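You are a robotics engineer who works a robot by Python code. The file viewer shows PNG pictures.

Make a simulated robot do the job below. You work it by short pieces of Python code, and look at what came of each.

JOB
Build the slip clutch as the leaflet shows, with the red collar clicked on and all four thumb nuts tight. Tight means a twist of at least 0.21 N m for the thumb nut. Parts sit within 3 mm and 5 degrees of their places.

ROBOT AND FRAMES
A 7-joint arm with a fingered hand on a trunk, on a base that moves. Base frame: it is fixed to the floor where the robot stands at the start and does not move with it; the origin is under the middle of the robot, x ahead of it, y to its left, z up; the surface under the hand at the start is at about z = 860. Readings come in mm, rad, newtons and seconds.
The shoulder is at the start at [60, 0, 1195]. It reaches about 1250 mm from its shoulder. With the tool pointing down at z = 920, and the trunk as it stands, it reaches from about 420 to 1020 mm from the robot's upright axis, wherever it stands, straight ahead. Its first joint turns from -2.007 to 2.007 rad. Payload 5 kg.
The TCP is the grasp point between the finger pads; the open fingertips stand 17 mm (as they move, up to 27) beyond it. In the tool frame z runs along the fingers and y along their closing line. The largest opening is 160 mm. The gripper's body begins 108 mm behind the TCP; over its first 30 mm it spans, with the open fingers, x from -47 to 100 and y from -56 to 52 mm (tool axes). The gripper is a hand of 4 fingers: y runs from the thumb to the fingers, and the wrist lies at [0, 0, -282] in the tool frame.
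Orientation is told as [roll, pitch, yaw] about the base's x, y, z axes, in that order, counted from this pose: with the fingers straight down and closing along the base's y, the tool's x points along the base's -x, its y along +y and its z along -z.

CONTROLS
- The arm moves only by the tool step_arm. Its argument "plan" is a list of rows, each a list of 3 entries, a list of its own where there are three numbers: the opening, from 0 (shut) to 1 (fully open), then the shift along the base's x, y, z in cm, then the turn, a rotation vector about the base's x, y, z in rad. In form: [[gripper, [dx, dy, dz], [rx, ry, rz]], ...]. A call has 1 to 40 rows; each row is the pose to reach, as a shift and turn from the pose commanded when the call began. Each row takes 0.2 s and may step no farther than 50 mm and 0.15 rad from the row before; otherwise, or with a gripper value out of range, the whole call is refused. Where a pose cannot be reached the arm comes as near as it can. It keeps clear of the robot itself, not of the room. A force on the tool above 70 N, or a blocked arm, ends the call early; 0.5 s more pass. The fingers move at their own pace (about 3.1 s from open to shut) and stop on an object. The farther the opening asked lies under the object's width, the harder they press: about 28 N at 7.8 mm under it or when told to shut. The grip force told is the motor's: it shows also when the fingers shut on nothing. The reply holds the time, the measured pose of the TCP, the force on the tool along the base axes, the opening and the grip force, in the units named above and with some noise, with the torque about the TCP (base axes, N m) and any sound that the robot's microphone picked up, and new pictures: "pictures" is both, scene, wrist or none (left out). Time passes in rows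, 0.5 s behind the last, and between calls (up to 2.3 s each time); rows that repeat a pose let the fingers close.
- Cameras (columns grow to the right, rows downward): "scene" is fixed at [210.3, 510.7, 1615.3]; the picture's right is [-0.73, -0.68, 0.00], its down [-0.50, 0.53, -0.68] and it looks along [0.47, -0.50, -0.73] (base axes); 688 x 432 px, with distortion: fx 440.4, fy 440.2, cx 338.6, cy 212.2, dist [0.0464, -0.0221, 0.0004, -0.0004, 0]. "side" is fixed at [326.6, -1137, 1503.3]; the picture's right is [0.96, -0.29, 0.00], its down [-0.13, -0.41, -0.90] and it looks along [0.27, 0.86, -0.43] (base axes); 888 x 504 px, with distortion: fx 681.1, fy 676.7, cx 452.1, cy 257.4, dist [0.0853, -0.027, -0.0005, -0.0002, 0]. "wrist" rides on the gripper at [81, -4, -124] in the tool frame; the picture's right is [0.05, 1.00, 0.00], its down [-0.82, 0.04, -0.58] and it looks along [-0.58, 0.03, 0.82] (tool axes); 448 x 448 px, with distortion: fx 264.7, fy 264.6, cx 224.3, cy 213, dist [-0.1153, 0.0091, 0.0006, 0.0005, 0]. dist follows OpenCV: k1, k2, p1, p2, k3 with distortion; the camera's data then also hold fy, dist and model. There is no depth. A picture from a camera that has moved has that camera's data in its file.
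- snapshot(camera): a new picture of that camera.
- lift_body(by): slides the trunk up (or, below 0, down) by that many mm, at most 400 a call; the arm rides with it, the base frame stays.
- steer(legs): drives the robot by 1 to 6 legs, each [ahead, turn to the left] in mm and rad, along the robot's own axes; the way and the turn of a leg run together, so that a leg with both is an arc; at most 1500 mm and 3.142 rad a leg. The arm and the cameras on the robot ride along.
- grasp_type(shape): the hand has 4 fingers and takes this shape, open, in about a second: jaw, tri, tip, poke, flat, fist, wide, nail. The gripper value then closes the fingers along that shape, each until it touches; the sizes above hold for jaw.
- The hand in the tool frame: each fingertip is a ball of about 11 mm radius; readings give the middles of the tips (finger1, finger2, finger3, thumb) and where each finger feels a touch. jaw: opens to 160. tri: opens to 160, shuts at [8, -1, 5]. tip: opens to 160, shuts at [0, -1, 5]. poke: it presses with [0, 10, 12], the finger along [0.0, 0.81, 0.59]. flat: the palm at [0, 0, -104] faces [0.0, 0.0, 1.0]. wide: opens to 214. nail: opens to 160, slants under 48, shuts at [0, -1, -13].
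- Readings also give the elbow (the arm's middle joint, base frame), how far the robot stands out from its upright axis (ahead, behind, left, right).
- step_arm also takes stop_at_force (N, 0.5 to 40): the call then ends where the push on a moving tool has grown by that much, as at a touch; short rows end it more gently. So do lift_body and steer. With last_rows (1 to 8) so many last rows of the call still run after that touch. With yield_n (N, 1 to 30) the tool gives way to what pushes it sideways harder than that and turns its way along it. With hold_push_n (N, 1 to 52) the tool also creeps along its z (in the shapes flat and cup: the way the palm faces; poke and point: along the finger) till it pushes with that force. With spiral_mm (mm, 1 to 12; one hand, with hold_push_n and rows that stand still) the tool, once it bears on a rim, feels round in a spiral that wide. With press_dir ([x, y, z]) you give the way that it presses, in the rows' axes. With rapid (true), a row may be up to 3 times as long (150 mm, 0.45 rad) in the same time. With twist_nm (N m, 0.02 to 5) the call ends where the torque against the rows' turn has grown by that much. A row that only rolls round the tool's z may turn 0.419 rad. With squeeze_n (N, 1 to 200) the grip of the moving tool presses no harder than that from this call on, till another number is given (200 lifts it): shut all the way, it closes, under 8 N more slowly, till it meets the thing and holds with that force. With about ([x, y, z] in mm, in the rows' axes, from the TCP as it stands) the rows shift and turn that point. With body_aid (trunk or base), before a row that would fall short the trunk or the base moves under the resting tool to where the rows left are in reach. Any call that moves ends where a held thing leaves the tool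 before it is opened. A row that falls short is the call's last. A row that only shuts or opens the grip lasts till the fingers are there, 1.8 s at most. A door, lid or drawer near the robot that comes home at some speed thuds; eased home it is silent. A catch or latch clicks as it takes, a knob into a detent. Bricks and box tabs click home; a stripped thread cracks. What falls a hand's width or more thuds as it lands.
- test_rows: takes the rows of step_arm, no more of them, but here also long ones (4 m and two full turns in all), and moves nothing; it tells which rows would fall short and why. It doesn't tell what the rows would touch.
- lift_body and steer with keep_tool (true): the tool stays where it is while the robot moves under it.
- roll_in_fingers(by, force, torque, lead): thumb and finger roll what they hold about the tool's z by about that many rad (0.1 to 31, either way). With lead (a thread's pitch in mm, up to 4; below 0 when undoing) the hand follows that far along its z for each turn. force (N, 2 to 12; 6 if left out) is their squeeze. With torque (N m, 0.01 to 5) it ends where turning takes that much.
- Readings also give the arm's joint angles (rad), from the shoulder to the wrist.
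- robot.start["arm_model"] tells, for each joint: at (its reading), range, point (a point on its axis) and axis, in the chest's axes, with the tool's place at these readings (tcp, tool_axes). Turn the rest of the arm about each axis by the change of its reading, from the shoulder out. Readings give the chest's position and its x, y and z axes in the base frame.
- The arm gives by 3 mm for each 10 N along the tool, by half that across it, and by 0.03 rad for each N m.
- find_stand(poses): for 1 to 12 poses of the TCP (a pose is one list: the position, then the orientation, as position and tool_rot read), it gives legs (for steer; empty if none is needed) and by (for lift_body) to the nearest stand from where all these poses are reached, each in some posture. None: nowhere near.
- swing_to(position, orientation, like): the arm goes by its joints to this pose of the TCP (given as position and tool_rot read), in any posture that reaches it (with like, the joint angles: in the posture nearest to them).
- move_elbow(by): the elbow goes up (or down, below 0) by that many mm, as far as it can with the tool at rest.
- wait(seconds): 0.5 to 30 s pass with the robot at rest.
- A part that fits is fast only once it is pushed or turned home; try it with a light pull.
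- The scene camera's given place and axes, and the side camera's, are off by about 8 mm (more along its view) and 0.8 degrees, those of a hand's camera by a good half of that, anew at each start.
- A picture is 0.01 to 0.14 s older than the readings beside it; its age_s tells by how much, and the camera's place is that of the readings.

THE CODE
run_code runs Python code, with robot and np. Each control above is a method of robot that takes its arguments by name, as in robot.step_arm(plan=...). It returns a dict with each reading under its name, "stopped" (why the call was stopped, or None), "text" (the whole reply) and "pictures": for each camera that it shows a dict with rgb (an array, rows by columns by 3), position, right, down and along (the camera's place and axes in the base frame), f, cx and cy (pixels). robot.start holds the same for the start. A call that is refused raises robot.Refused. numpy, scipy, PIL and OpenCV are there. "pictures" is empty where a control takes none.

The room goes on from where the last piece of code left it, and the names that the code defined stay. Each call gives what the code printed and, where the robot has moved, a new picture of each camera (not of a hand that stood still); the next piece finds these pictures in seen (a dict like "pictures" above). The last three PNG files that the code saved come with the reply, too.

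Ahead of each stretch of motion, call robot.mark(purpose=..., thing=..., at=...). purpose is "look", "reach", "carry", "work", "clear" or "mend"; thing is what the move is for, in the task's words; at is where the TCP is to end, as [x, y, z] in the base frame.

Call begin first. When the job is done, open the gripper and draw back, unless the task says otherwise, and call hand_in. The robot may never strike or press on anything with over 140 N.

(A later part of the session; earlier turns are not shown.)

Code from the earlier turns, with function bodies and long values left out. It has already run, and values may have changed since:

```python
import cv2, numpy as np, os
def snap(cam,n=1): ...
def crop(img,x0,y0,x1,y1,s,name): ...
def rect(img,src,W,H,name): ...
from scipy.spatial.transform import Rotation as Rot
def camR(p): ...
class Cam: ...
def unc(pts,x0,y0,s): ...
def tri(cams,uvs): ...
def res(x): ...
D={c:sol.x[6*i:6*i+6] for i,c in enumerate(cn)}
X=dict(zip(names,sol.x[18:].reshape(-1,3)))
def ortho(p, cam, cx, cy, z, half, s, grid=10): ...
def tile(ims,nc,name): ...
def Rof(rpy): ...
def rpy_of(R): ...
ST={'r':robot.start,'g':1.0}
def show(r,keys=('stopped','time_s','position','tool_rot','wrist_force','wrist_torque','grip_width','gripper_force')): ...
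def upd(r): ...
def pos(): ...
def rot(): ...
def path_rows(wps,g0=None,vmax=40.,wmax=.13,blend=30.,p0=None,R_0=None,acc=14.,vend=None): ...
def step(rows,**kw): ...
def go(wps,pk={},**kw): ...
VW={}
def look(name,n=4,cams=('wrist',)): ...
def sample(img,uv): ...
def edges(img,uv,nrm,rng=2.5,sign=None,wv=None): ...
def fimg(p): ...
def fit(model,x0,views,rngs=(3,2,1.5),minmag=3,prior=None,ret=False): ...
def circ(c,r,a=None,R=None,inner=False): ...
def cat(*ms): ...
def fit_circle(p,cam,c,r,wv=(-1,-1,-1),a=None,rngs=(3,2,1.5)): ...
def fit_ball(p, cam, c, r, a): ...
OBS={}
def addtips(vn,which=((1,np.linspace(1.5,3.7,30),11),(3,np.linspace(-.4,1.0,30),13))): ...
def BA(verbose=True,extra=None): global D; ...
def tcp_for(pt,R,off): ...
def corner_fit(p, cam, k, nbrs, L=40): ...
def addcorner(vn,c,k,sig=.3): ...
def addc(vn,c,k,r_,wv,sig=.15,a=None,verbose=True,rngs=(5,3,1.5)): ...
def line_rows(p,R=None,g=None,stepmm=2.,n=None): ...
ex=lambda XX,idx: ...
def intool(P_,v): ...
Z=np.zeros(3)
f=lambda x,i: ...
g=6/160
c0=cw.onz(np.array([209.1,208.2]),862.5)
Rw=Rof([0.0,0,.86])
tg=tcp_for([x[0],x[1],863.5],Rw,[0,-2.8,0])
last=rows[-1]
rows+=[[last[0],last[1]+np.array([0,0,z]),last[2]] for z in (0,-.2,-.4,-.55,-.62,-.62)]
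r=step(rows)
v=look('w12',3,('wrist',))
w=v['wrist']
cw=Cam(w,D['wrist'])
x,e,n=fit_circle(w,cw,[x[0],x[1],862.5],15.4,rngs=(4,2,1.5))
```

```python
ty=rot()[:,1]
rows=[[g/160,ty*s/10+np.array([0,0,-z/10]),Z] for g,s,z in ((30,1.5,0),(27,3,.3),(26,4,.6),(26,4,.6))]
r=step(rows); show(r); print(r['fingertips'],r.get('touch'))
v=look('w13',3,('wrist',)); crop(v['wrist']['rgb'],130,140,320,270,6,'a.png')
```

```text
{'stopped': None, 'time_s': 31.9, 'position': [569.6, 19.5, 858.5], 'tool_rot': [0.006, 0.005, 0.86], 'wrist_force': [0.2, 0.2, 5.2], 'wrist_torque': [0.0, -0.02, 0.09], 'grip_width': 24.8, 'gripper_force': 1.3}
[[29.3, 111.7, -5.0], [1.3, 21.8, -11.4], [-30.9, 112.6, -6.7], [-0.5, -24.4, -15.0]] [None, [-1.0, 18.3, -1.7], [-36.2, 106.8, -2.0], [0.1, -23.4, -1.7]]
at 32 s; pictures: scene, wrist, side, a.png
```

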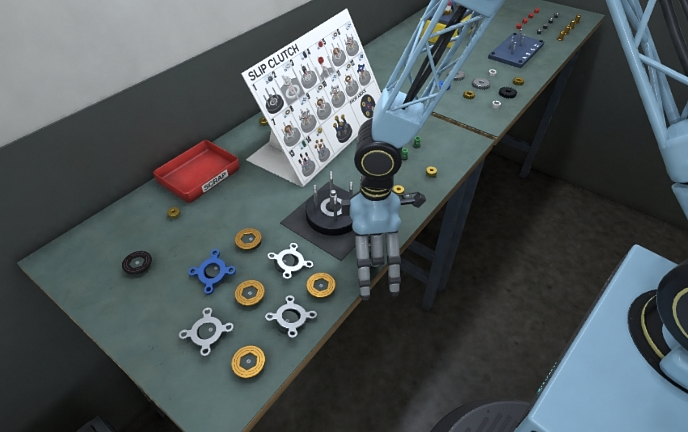

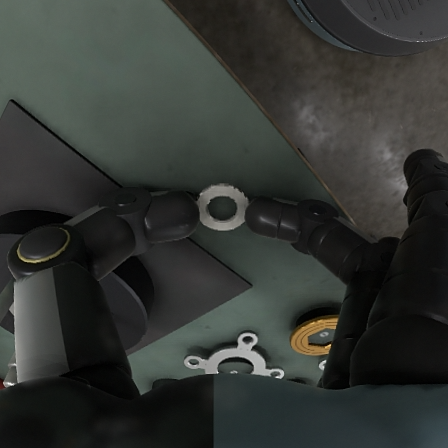

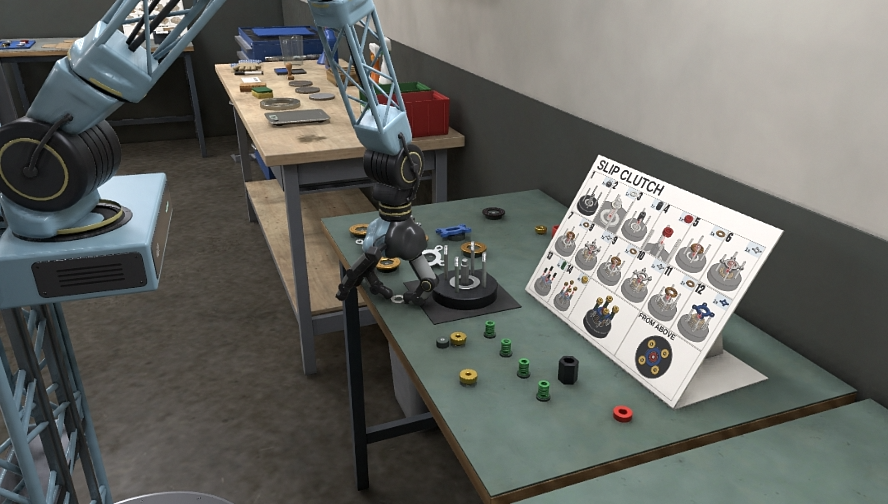

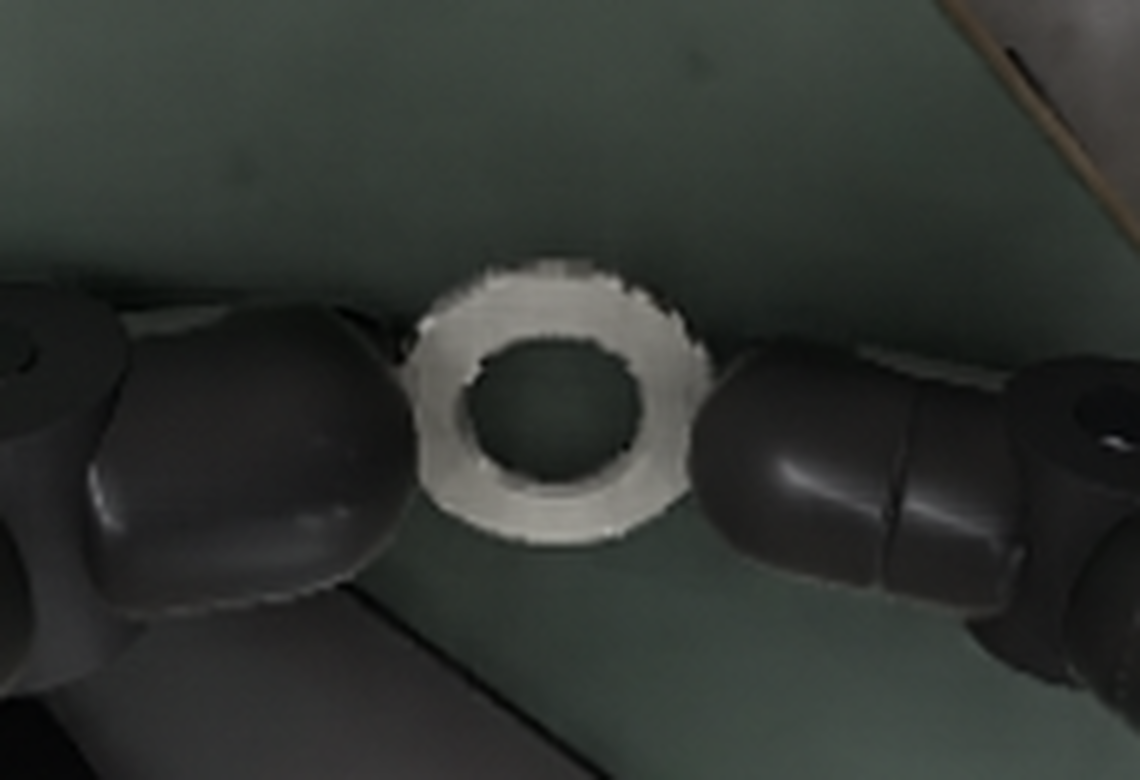

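```python
r=step([[0,[0,0,-.03],Z]]*3,squeeze_n=5); show(r); print(r['fingertips'],r.get('touch'))
robot.mark(purpose='carry',thing='washer',at=[701,0,892])
rows=[[0,[0,0,z],Z] for z in (.3,.8,1.6,2.4,3.2,4.0)]
r=step(rows); show(r); print(r['fingertips'],r.get('touch'))
v=look('w14',4,('wrist','side','scene'))
crop(v['wrist']['rgb'],130,140,320,270,6,'a.png')
crop(v['side']['rgb'],340,220,470,320,8,'b.png')
```

```text
{'stopped': None, 'time_s': 33.0, 'position': [569.6, 19.5, 858.8], 'tool_rot': [0.004, 0.001, 0.861], 'wrist_force': [-2.1, 0.5, 7.4], 'wrist_torque': [0.11, 0.04, 0.16], 'grip_width': 23.4, 'gripper_force': 4.6}
[[29.8, 105.0, 0.1], [1.3, 21.8, -11.4], [-30.1, 112.4, -4.7], [-0.9, -24.5, -13.3]] [None, [-1.1, 16.0, -2.4], [-36.1, 105.8, -0.9], [-0.1, -19.0, -2.1]]
{'stopped': None, 'time_s': 34.7, 'position': [570.2, 18.9, 896.9], 'tool_rot': [0.004, 0.003, 0.858], 'wrist_force': [-0.2, -0.8, 0.2], 'wrist_torque': [-0.03, 0.02, 0.01], 'grip_width': 22.9, 'gripper_force': 2.4}
[[30.0, 109.4, -2.8], [1.3, 21.8, -11.4], [-30.2, 110.5, -2.9], [-0.9, -24.5, -13.3]] [None, [-2.8, 15.2, -3.8], None, [-0.2, -15.2, -1.4]]
at 35 s; pictures: scene, wrist, side, a.png, b.png
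```

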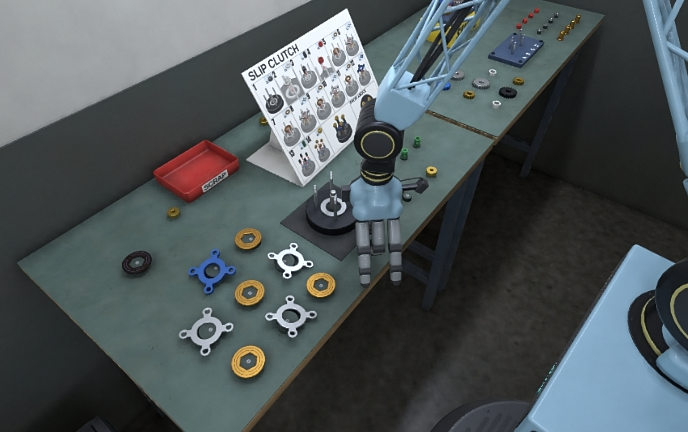

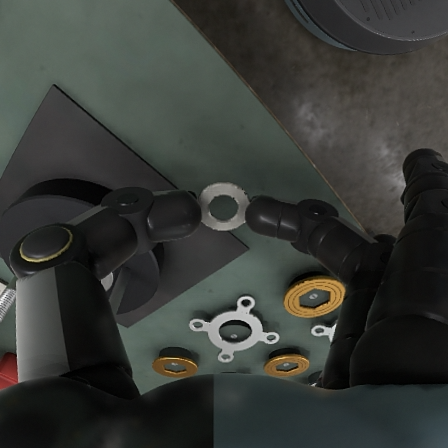

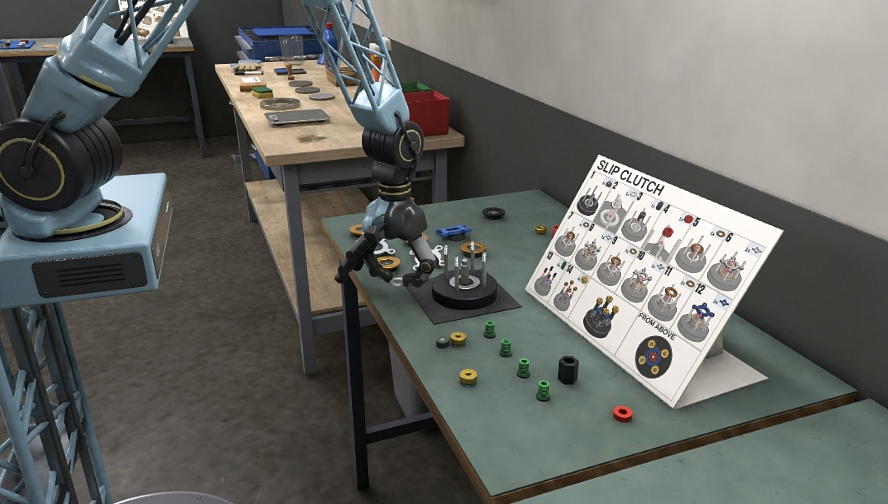

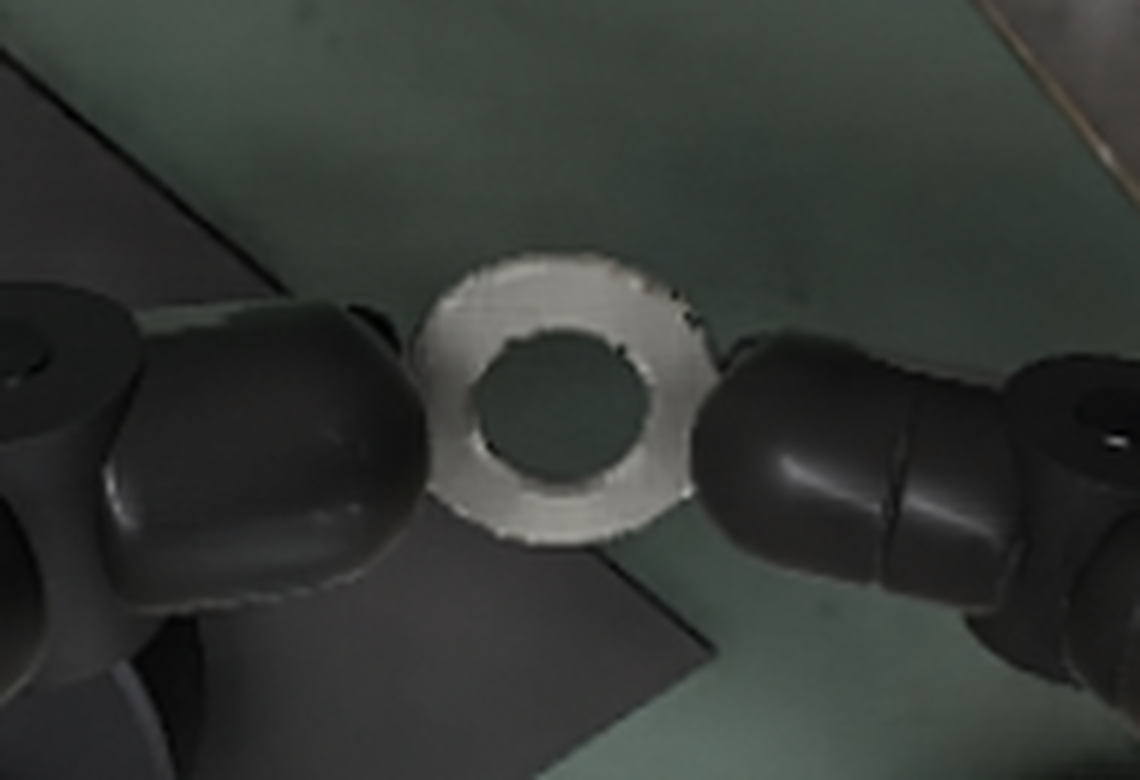

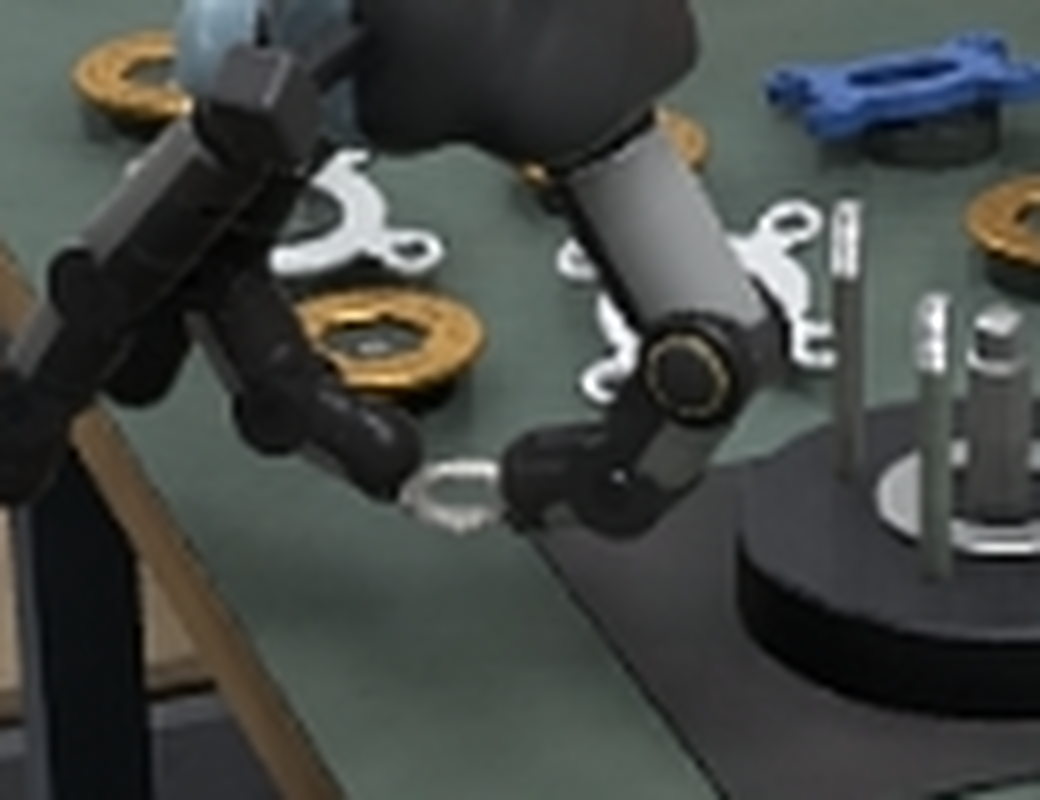

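```python
YB=0.083
Rb=Rof([0,0,YB])
tg=tcp_for([701.2,-.5,952],Rb,[-.5,-2.6,0])
r=go([([580,15,980],Rof([0,0,.62]),0),([tg[0],tg[1],980],Rb,0),(tg,Rb,0)],pk=dict(vmax=30,acc=10,blend=14))
r=upd(robot.wait(seconds=0.5)); show(r); print(tg,r['fingertips'],r.get('touch'))
v=look('w15',5,('wrist','side','scene'))
crop(v['wrist']['rgb'],130,100,320,290,6,'a.png')
crop(v['side']['rgb'],410,200,520,310,9,'b.png')
crop(v['scene']['rgb'],280,150,390,250,9,'c.png')
```

```text
{'stopped': None, 'time_s': 37.7, 'position': [702.8, 1.1, 951.0], 'tool_rot': [-0.003, 0.002, 0.079], 'wrist_force': [1.1, 0.4, 0.4], 'wrist_torque': [0.0, 0.01, -0.02], 'grip_width': 22.0, 'gripper_force': 2.7}
[700.49   2.05 952.  ] [[30.6, 109.4, -2.8], [1.3, 21.8, -11.4], [-30.0, 113.2, -4.7], [-0.9, -24.5, -13.3]] [None, [-1.8, 15.7, -2.2], None, [1.2, -16.3, -1.7]]
at 38 s; pictures: scene, wrist, side, a.png, b.png, c.png
```

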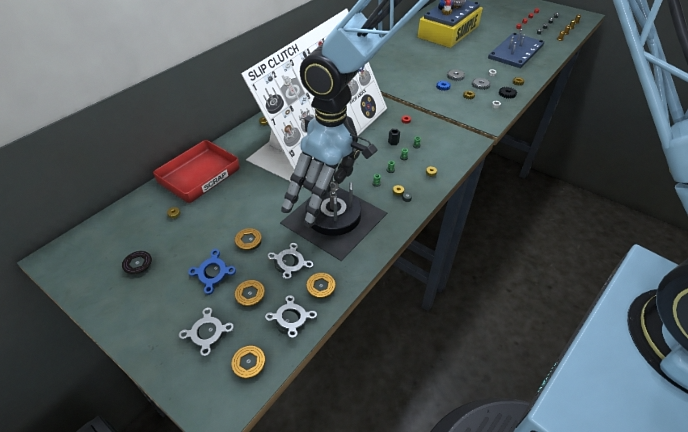

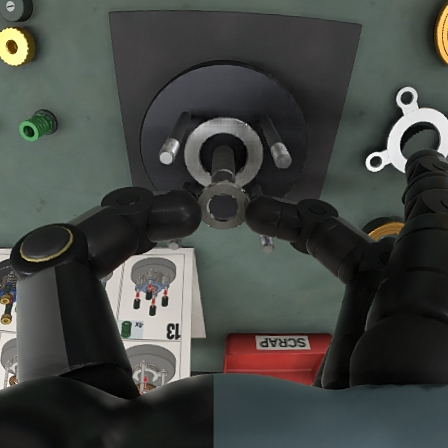

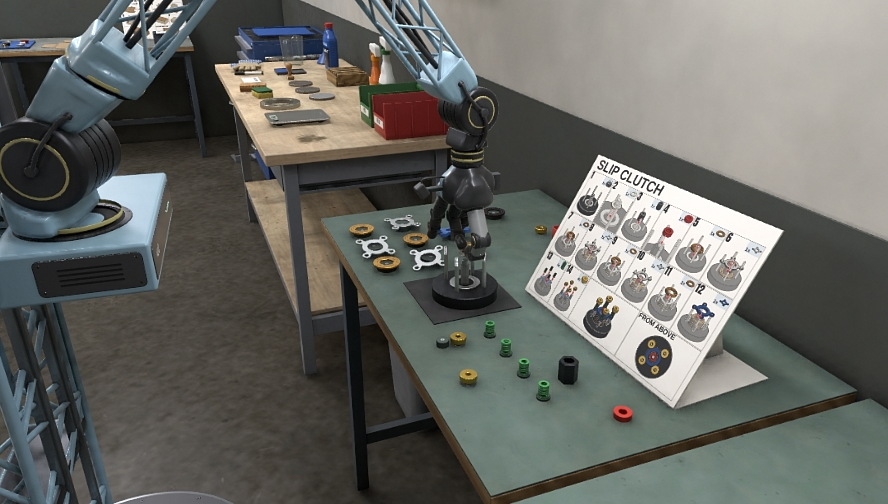

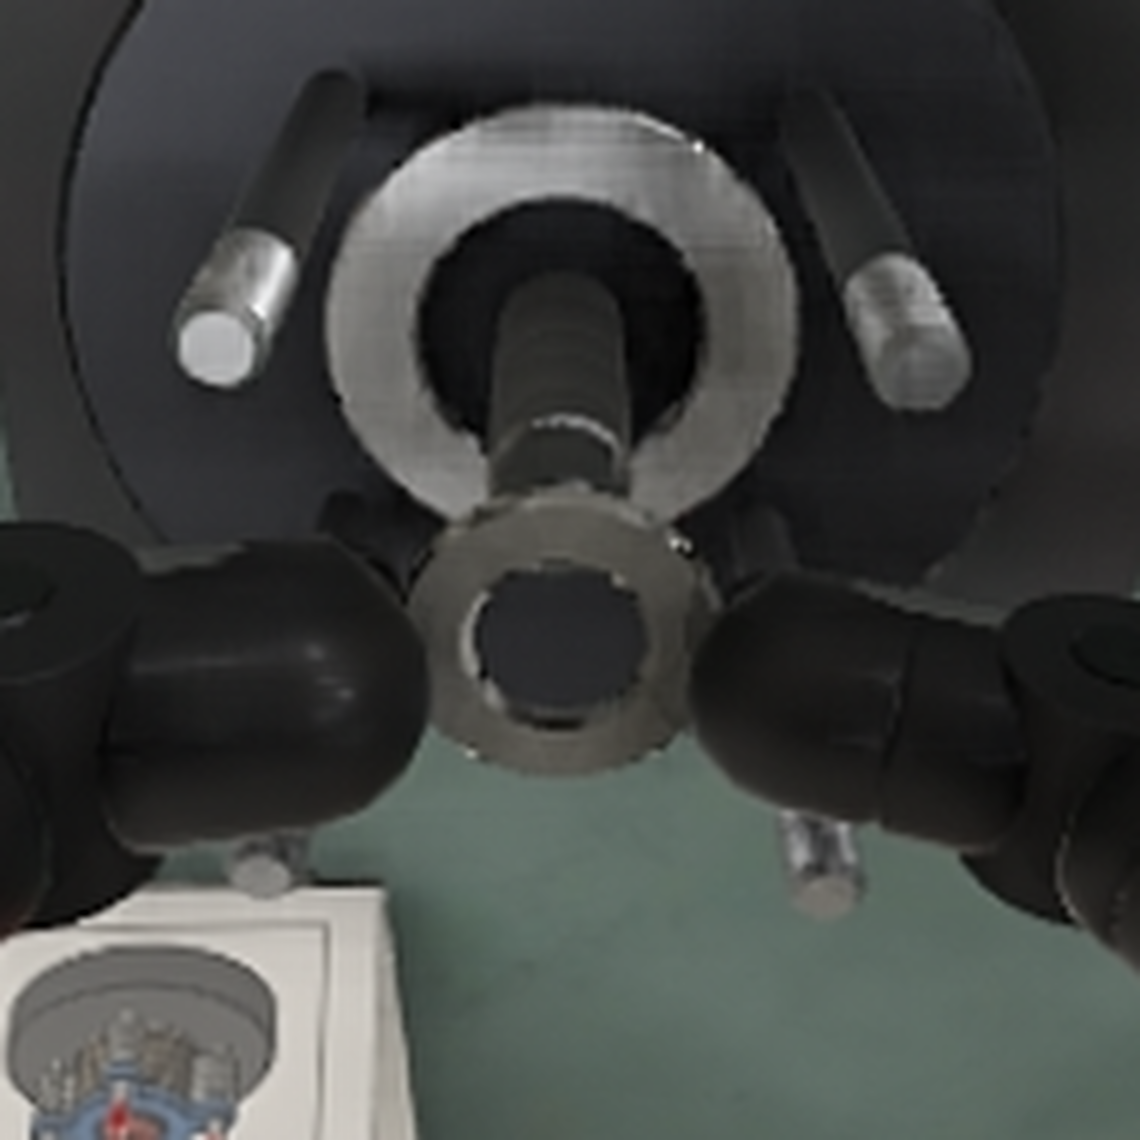

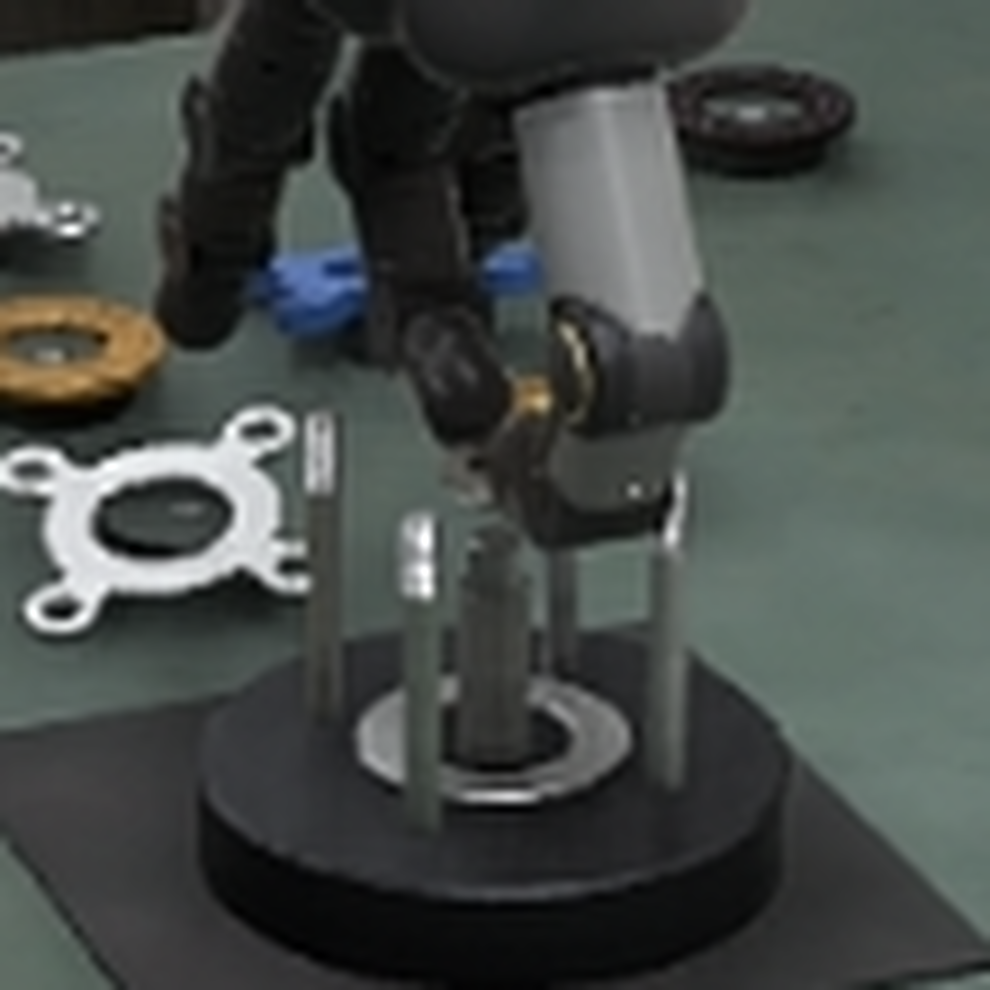

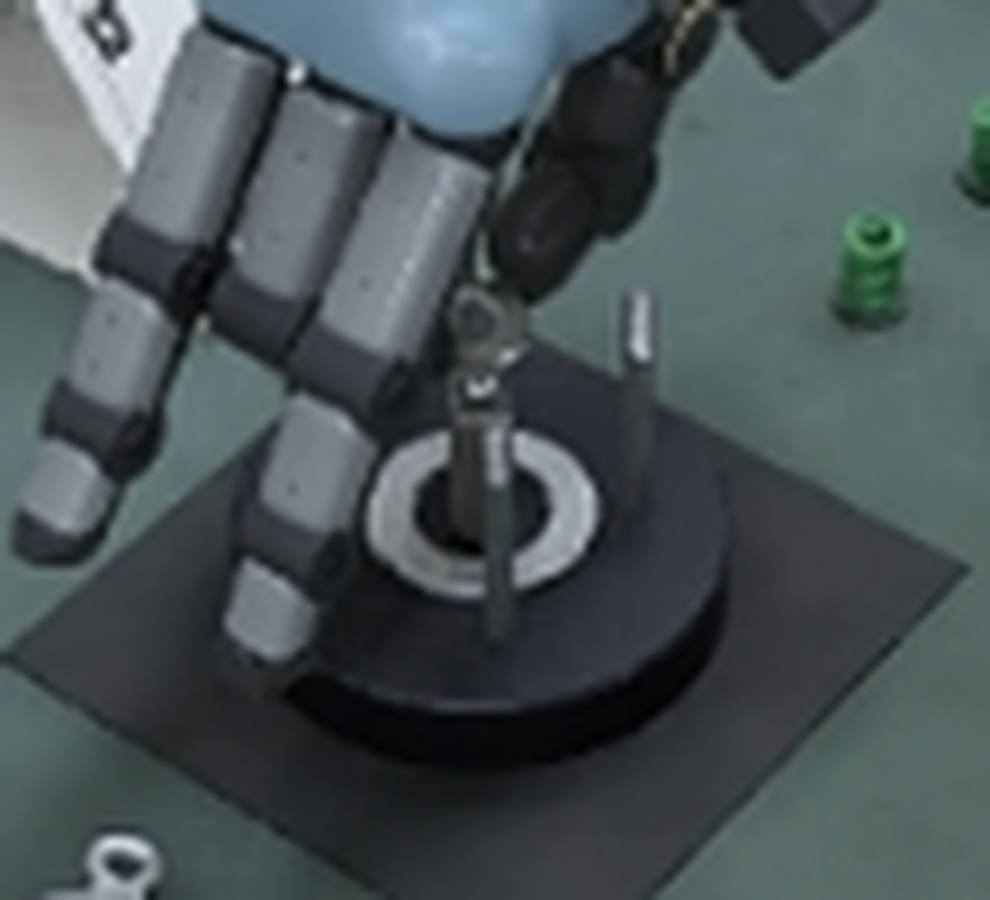

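```python
OBS[('w15','wrist')]={k:(v_,.3) for k,v_ in unc(dict(sD=(216,347),sA=(924,367),sC=(261,874),sB=(826,896)),130,100,6).items()}
addc('w15','wrist','ring',29.9,(-1,-1,-1),.2,a=np.linspace(np.pi/2-.6,3*np.pi/2+.7,50))
for k in ('m1','m2'): addcorner('w15','wrist',k)
ex=lambda XX,idx: np.array([(XX[idx['washer'],2]-862.8)/.5])
BA(extra=ex)
w=VW['w15']['wrist'];cw=Cam(w,D['wrist'])
c0=cw.onz(unc(dict(a=(558,640)),130,100,6)['a'],w['tcp'][2]+3.5); print(c0,intool(c0,w))
w=VW['w14']['wrist'];cw=Cam(w,D['wrist'])
c0=cw.onz(unc(dict(a=(561,403)),130,140,6)['a'],w['tcp'][2]+3.5)
def tiltR(a,b): return Rot.from_rotvec([a,b,0]).as_matrix()
f=lambda x,i:(*cat(circ([x[0],x[1],c0[2]],15.2,np.r_[np.linspace(-1,1,20),np.linspace(2.1,4.2,20)]+.86,R=tiltR(x[2],x[3])),circ([x[0],x[1],c0[2]],8.2,R=tiltR(x[2],x[3]),inner=True)),(-1,-1,-1))
x,e,n=fit(f,[c0[0],c0[1],0,0],[(fimg(w),cw)]); print(x,e,intool([x[0],x[1],c0[2]],w))
```

```text
w15 wrist ring [701.89  -2.37  29.76] 0.17 50
w15 wrist m1 [361.67  26.44] [599.04  84.45  -0.01   9.51] 0.21 25
w15 wrist m2 [108.15  11.32] [613.49 -95.22  -0.     0.  ] 0.23 50
side [6.33 1.3  4.74] [-0.22  0.23  0.38] sd [3.63 2.67 3.08] [0.11 0.16 0.14]
scene [ 3.96  1.44 -0.98] [-0.66  0.03  0.02] sd [2.83 2.75 1.83] [0.16 0.15 0.13]
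wrist [-2.14  0.36 -2.44] [ 0.19 -0.02 -0.08] sd [0.88 1.08 0.92] [0.11 0.1  0.11]
L2 [1035.48 -412.77 1125.89] [2.08 1.91 1.61] [[0.0, -0.0], [0.0, 0.1]]
L3 [ 888.74 -437.62  865.98] [1.93 1.86 1.76] [[-0.1, 0.1], [-0.2, -0.4]]
L4 [823.29 -19.61 863.69] [1.56 1.54 1.28] [[-0.1, 0.1], [-0.1, -0.1]]
collar [ 808.75 -427.26  870.74] [1.74 1.68 1.52] [[-0.0, 0.0], [-0.0, -0.0]]
d1 [781.94 184.46 875.09] [1.38 1.11 0.79] [[0.0, 0.0], [-0.0, -0.0], [0.0, -0.0]]
d2 [669.62 270.94 875.09] [1.41 1.08 0.79] [[-0.2, 0.1], [-0.0, -0.0], [0.0, 0.0]]
d3 [579.13 162.43 875.13] [1.26 1.01 0.72] [[-0.0, -0.2], [-0.0, 0.0], [0.0, -0.1], [-0.1, 0.0]]
d4 [560.01 362.32 875.1 ] [1.51 1.15 0.79] [[-0.1, 0.1], [-0.0, -0.0], [-0.0, -0.0]]
dk [899.71 381.62 875.04] [1.93 1.45 0.81] [[-0.3, -0.1], [0.1, -0.2], [0.1, 0.2]]
g1 [ 698.26 -157.93  886.18] [1.34 1.27 0.92] [[-0.2, -0.2], [0.0, 0.3], [-0.3, 0.4]]
g2 [ 703.94 -222.6   886.23] [1.46 1.49 0.94] [[-0.1, 0.0], [-0.1, -0.2]]
g3 [ 709.8  -287.23  886.27] [1.49 1.5  0.94] [[-0.0, 0.1], [-0.1, -0.0]]
g4 [ 715.98 -352.09  886.3 ] [1.56 1.56 0.95] [[-0.0, 0.2], [-0.2, 0.1]]
hub [ 771.68 -320.88  898.28] [1.61 1.63 1.37] [[0.1, -0.1], [0.1, 0.2]]
m0 [776.3   99.73 861.68] [1.36 1.04 0.69] [[-0.1, -0.1], [-0.1, 0.1], [0.0, -0.3]]
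m1 [596.23  83.9  861.6 ] [1.23 0.99 0.64] [[0.5, 0.3], [-0.0, 0.2], [-0.0, 0.0], [0.1, 0.7], [-0.6, -0.1], [0.3, -2.0]]
m2 [612.47 -96.23 861.6 ] [1.13 0.86 0.63] [[0.3, -0.1], [0.1, 0.1], [0.1, 0.1], [-0.5, -0.1], [0.3, -0.0], [-0.0, 0.2], [-0.1, -0.0]]
m3 [792.13 -80.83 861.6 ] [1.37 1.23 0.68] [[-0.2, 0.1], [-0.2, -0.4], [-0.1, 0.4]]
n1 [ 637.06 -167.49  874.49] [1.25 1.1  0.93] [[-0.0, 0.0], [0.0, 0.0], [-0.0, 0.0]]
n2 [ 619.01 -280.21  874.58] [1.5  1.69 1.34] [[-0.2, 0.1], [-0.3, -0.3]]
n3 [972.26 249.54 873.49] [1.94 1.5  1.55] [[-0.0, -0.0], [0.1, 0.2], [-0.0, 0.3]]
p1 [669.41 161.81 874.25] [1.41 1.17 1.32] [[0.0, -0.2], [0.3, 0.3], [-0.0, 0.2]]
p2 [571.29 250.79 874.31] [1.44 1.17 1.25] [[0.0, -0.1], [0.0, 0.1], [-0.1, 0.0]]
p3 [662.16 377.58 874.64] [1.69 1.31 1.38] [[-0.2, 0.1], [0.2, 0.0], [0.1, 0.3]]
pb [764.97 291.18 878.59] [1.78 1.3  1.77] [[-0.9, 0.4], [-0.2, -0.3], [-0.0, 0.1]]
post [700.26  -2.47 939.17] [1.31 1.03 0.91] [[-0.2, 0.1], [-0.0, -0.5], [-0.3, 0.4], [0.3, -0.3]]
rest [ 609.03 -166.54  871.99] [1.24 1.11 0.96] [[-0.2, 0.1], [0.1, -0.1], [0.1, 0.1]]
ring [700.87  -2.9  891.96] [1.16 0.92 0.66] [[0.0, -0.2], [0.0, 0.0], [0.2, -0.1], [-0.0, -0.0], [-0.1, 0.1]]
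sA [669.67  22.84 961.67] [1.17 0.93 0.71] [[-0.3, 0.2], [0.1, 0.6], [-0.2, -0.3], [0.0, -0.3], [-0.0, 0.2]]
sB [726.82  27.75 961.57] [1.23 0.95 0.71] [[0.2, -0.5], [-0.2, -0.2], [-0.1, 0.1], [0.0, 0.4], [0.0, -0.1]]
sC [731.43 -28.81 961.65] [1.21 0.93 0.71] [[0.4, 0.1], [0.1, 0.1], [-0.0, -0.1], [-0.1, 0.2], [0.1, -0.0]]
sD [675.3  -33.62 961.6 ] [1.14 0.89 0.71] [[0.3, -0.1], [0.1, 0.1], [0.2, 0.2], [-0.2, 0.3], [0.0, -0.1]]
washer [581.4   22.18 862.77] [1.16 0.92 0.49] [[0.0, 0.0], [0.0, -0.0], [-0.0, -0.0], [0.0, 0.1], [-0.3, -0.1], [1.3, 0.1]]
cost 49.00953894838881 290
[705.17  -2.35 954.5 ] [-2.09 -3.63 -3.49]
[573.62  16.47   0.09  -0.06] 0.18706971312364018 [-0.39 -4.16 -3.52]
at 38 s; pictures: none, as the robot has not moved
```

```python
w=VW['w15']['wrist']; Rt=Rof(w['rpy']); A_R=camR(w)@Rt; A_p=Rt.T@(w['position']-w['tcp']); print(A_R,A_p)
A_p=np.array([A_p[0],A_p[1],A_p[2]])
def toolpose(w):
    Rt=camR(w).T@A_R; return w['position']-Rt@A_p,Rt
for k in ('w0','w1','w2','w15'):
    ww=VW[k]['wrist']; p_,R_=toolpose(ww); print(k,p_,rpy_of(R_)*1000,ww.get('tcp'),np.array(ww.get('rpy',[0,0,0]))*1000)
def intool(P_,w):
    p_,R_=toolpose(w); return R_.T@(np.array(P_)-p_)
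cw=Cam(w,D['wrist']); xr,e,n=fit_circle(w,cw,X['ring'],29.8,a=np.linspace(np.pi/2-.6,3*np.pi/2+.7,50)); print(xr)
w14=VW['w14']['wrist']; print(intool([573.62,16.47,VW['w14']['wrist']['tcp'][2]+3.5],w14))
```

```text
[[ 0.05  1.    0.  ]
 [-0.82  0.04 -0.58]
 [-0.58  0.03  0.82]] [  81.06   -4.91 -126.02]
w0 [ 680.22  196.66 1172.67] [-0.85  1.23 -1.79] None [0 0 0]
w1 [581.1   24.18 973.27] [ 4.25  0.3  82.09] [582.1  24.5 974.3] [ 3.  0. 84.]
w2 [579.36  27.24 894.23] [  1.48   0.64 656.05] [581.6  28.3 894.5] [  0.  -2. 658.]
w15 [702.8   1.1 951. ] [-3.  2. 79.] [702.8   1.1 951. ] [-3.  2. 79.]
[701.72  -2.77  29.8 ]
[-1.59 -3.47 -5.51]
at 38 s; pictures: none, as the robot has not moved
```

```python
A_p=np.array([81.5,-4.3,-125.6])
def rel(d,n=None,g=None,rv=(0,0,0),stepmm=4.):
    d=np.array(d,float); n=n or max(1,int(np.ceil(np.linalg.norm(d)/stepmm))); g=ST['g'] if g is None else g
    return [[g,d*(i+1)/n/10,np.array(rv,float)*(i+1)/n] for i in range(n)]
def chain(*segs):
    out=[];o=np.zeros(3);q=np.zeros(3)
    for s in segs:
        out+=[[g,np.array(a)+o,np.array(b)+q] for g,a,b in s]; o=np.array(out[-1][1]); q=np.array(out[-1][2])
    return out
r=step(chain(rel([-3,-.3,-6],2,rv=[.003,-.002,0]),rel([0,0,-13],4)),stop_at_force=2); show(r); print(r['fingertips'],r.get('touch'))
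v=look('w16',4,('wrist','side','scene'))
def enh(im,gam=.6): return (255*(im/255.)**gam).astype(np.uint8)
crop(enh(v['wrist']['rgb']),170,150,280,260,10,'a.png')
crop(v['side']['rgb'],430,230,500,300,12,'b.png')
```

```text
{'stopped': None, 'time_s': 39.2, 'position': [698.5, 1.4, 932.8], 'tool_rot': [0.001, -0.003, 0.081], 'wrist_force': [0.8, -0.4, 0.3], 'wrist_torque': [0.01, 0.06, 0.03], 'grip_width': 22.0, 'gripper_force': 2.7}
[[29.2, 110.5, -3.7], [1.3, 21.8, -11.4], [-30.0, 113.2, -4.7], [-0.9, -24.5, -13.3]] [None, [-0.7, 14.9, -2.8], None, [1.4, -16.1, -1.9]]
at 39 s; pictures: scene, wrist, side, a.png, b.png
```

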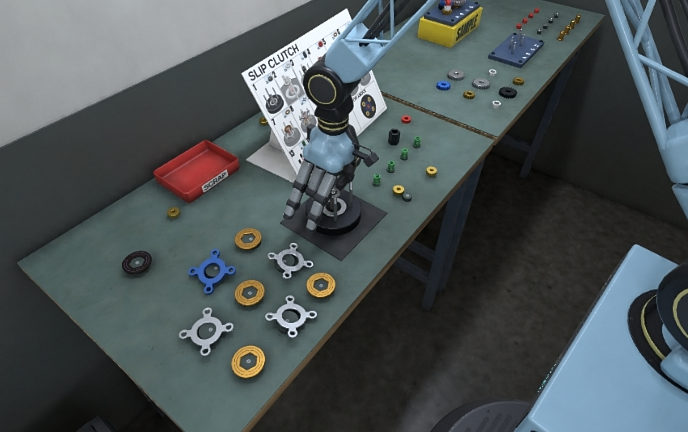

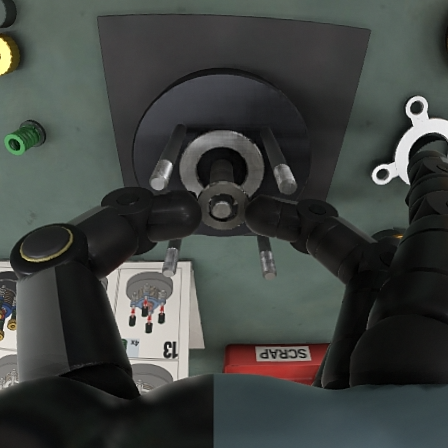

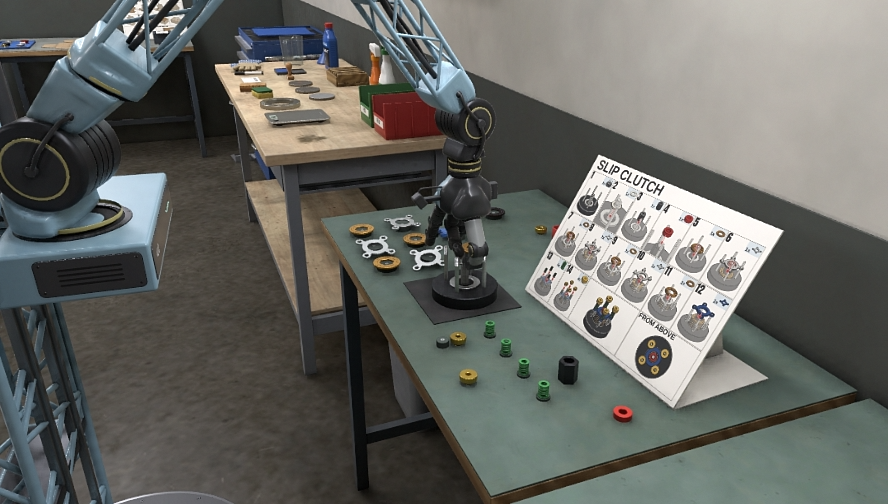

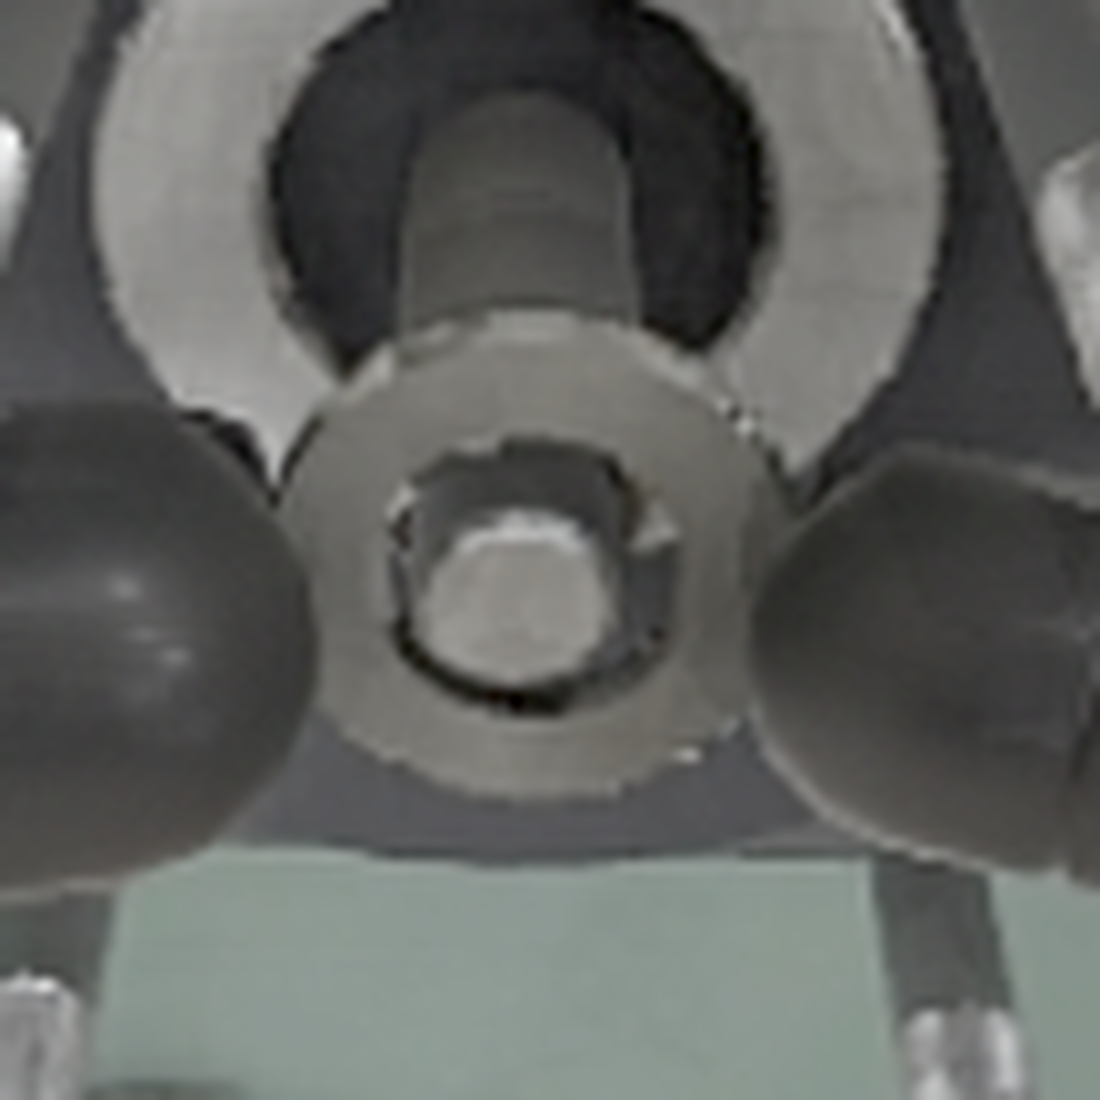

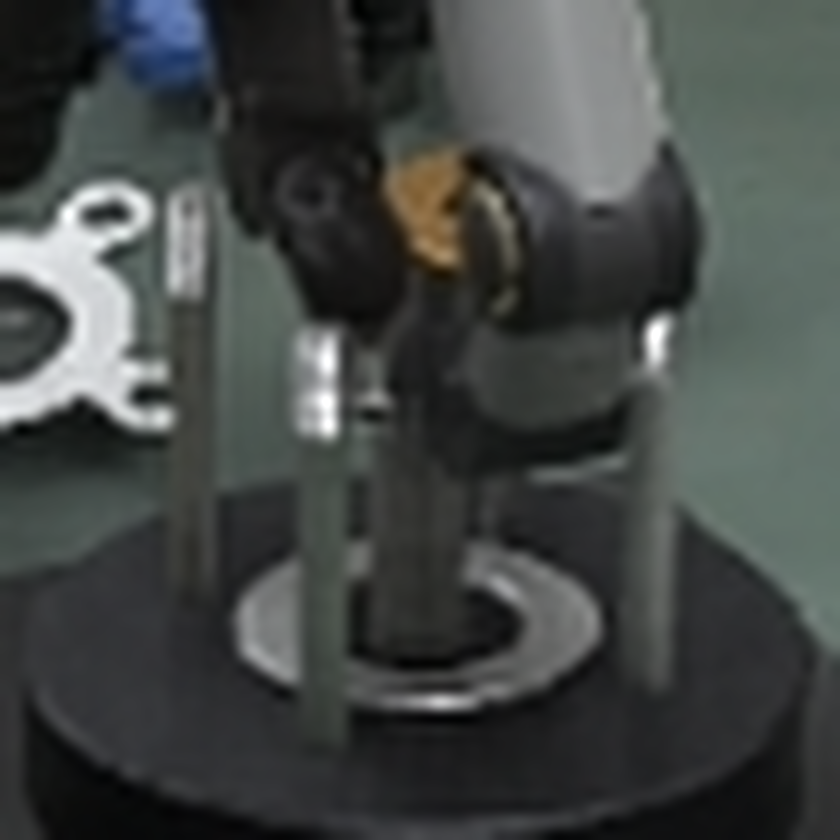

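```python
r=step(chain(rel([.1,-1.2,-1],1),rel([0,0,-8],4),rel([0,0,-30],6),rel([0,0,-5],4)),stop_at_force=2); show(r); print(r['fingertips'],r.get('touch'))
v=look('w17',4,('wrist','side','scene'))
crop(enh(v['wrist']['rgb']),150,140,300,290,7,'a.png')
crop(v['side']['rgb'],430,230,500,310,12,'b.png')
```

```text
{'stopped': "stopped in row 6: the force on the tool changed by as much as was asked; the commanded pose now lies on the row's line, as far along as the tool got", 'time_s': 41.0, 'position': [698.4, 0.1, 925.4], 'tool_rot': [0.001, -0.005, 0.081], 'wrist_force': [-0.6, 0.5, -1.4], 'wrist_torque': [0.01, 0.0, -0.03], 'grip_width': 22.0, 'gripper_force': 2.6}
[[29.2, 110.5, -3.7], [1.3, 21.8, -11.4], [-30.0, 113.2, -4.7], [-0.9, -24.5, -13.3]] [None, [-0.3, 15.3, -2.4], None, [-0.9, -15.2, -2.6]]
at 41 s; pictures: scene, wrist, side, a.png, b.png
```

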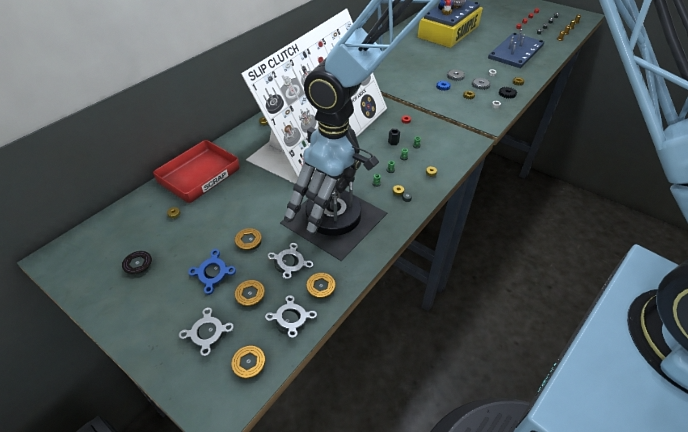

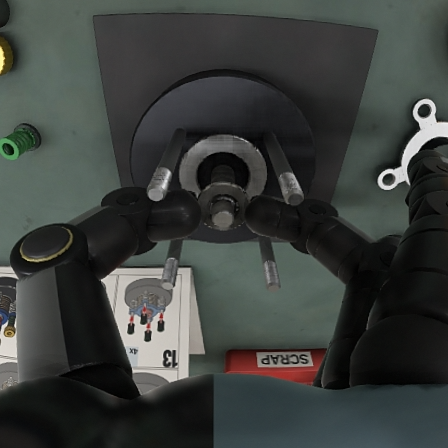

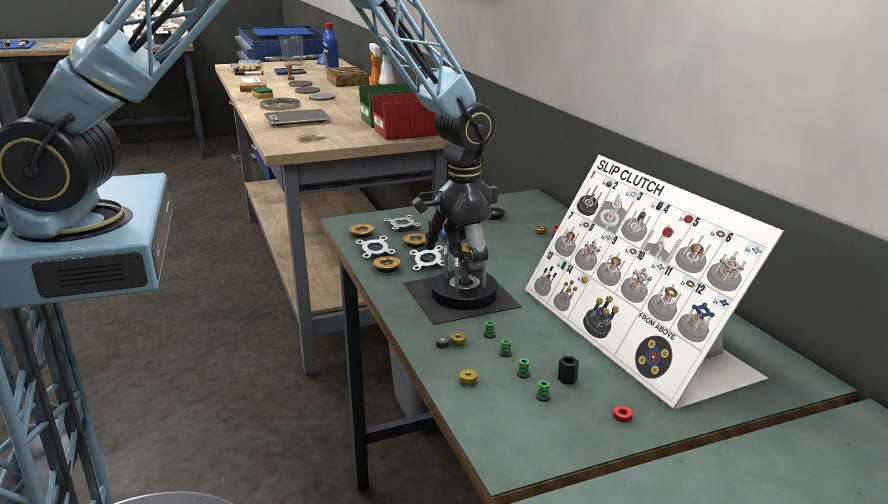

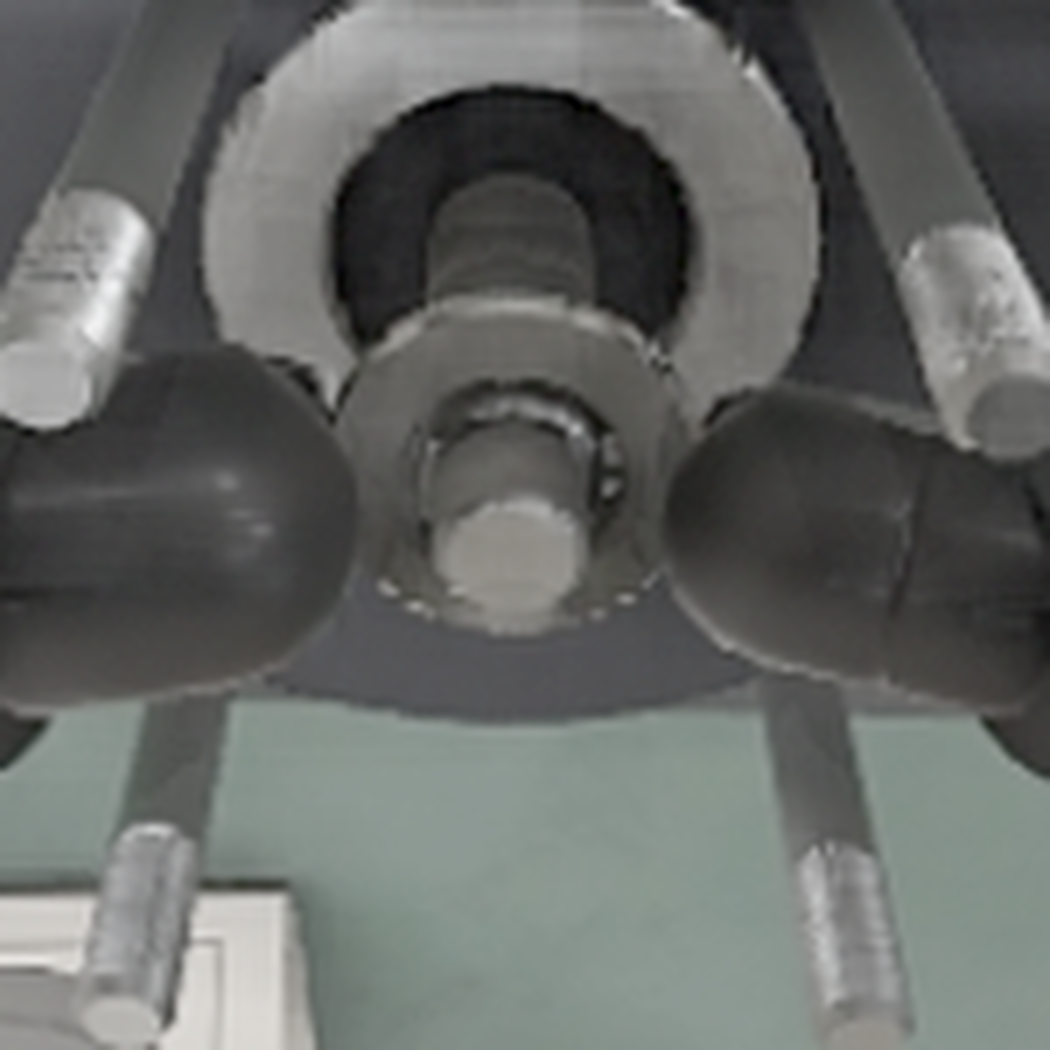

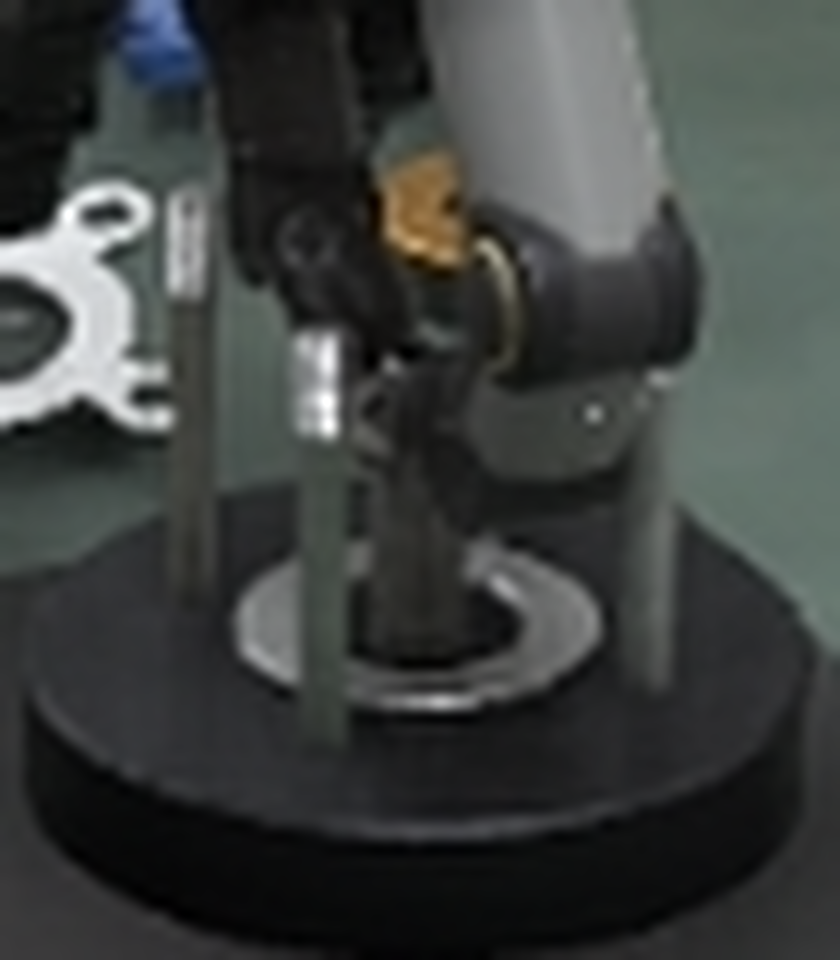

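```python
r=step(chain(rel([.2,-.3,-6],4),rel([0,0,-24],5),rel([0,0,-5.5],4)),stop_at_force=3); show(r); print(r['fingertips'],r.get('touch'))
v=look('w18',4,('wrist','side','scene'))
crop(enh(v['wrist']['rgb']),150,140,300,290,7,'a.png')
crop(v['side']['rgb'],430,230,500,310,12,'b.png')
```

```text
{'stopped': None, 'time_s': 43.8, 'position': [699.0, -1.2, 891.0], 'tool_rot': [0.001, -0.005, 0.081], 'wrist_force': [0.6, 0.1, 0.4], 'wrist_torque': [-0.01, 0.0, -0.02], 'grip_width': 22.4, 'gripper_force': 3.1}
[[29.2, 110.5, -3.7], [1.3, 21.8, -11.4], [-30.0, 113.2, -4.7], [-0.9, -24.5, -13.3]] [None, [-0.1, 14.8, -3.3], None, [-0.1, -17.8, -2.9]]
at 44 s; pictures: scene, wrist, side, a.png, b.png
```

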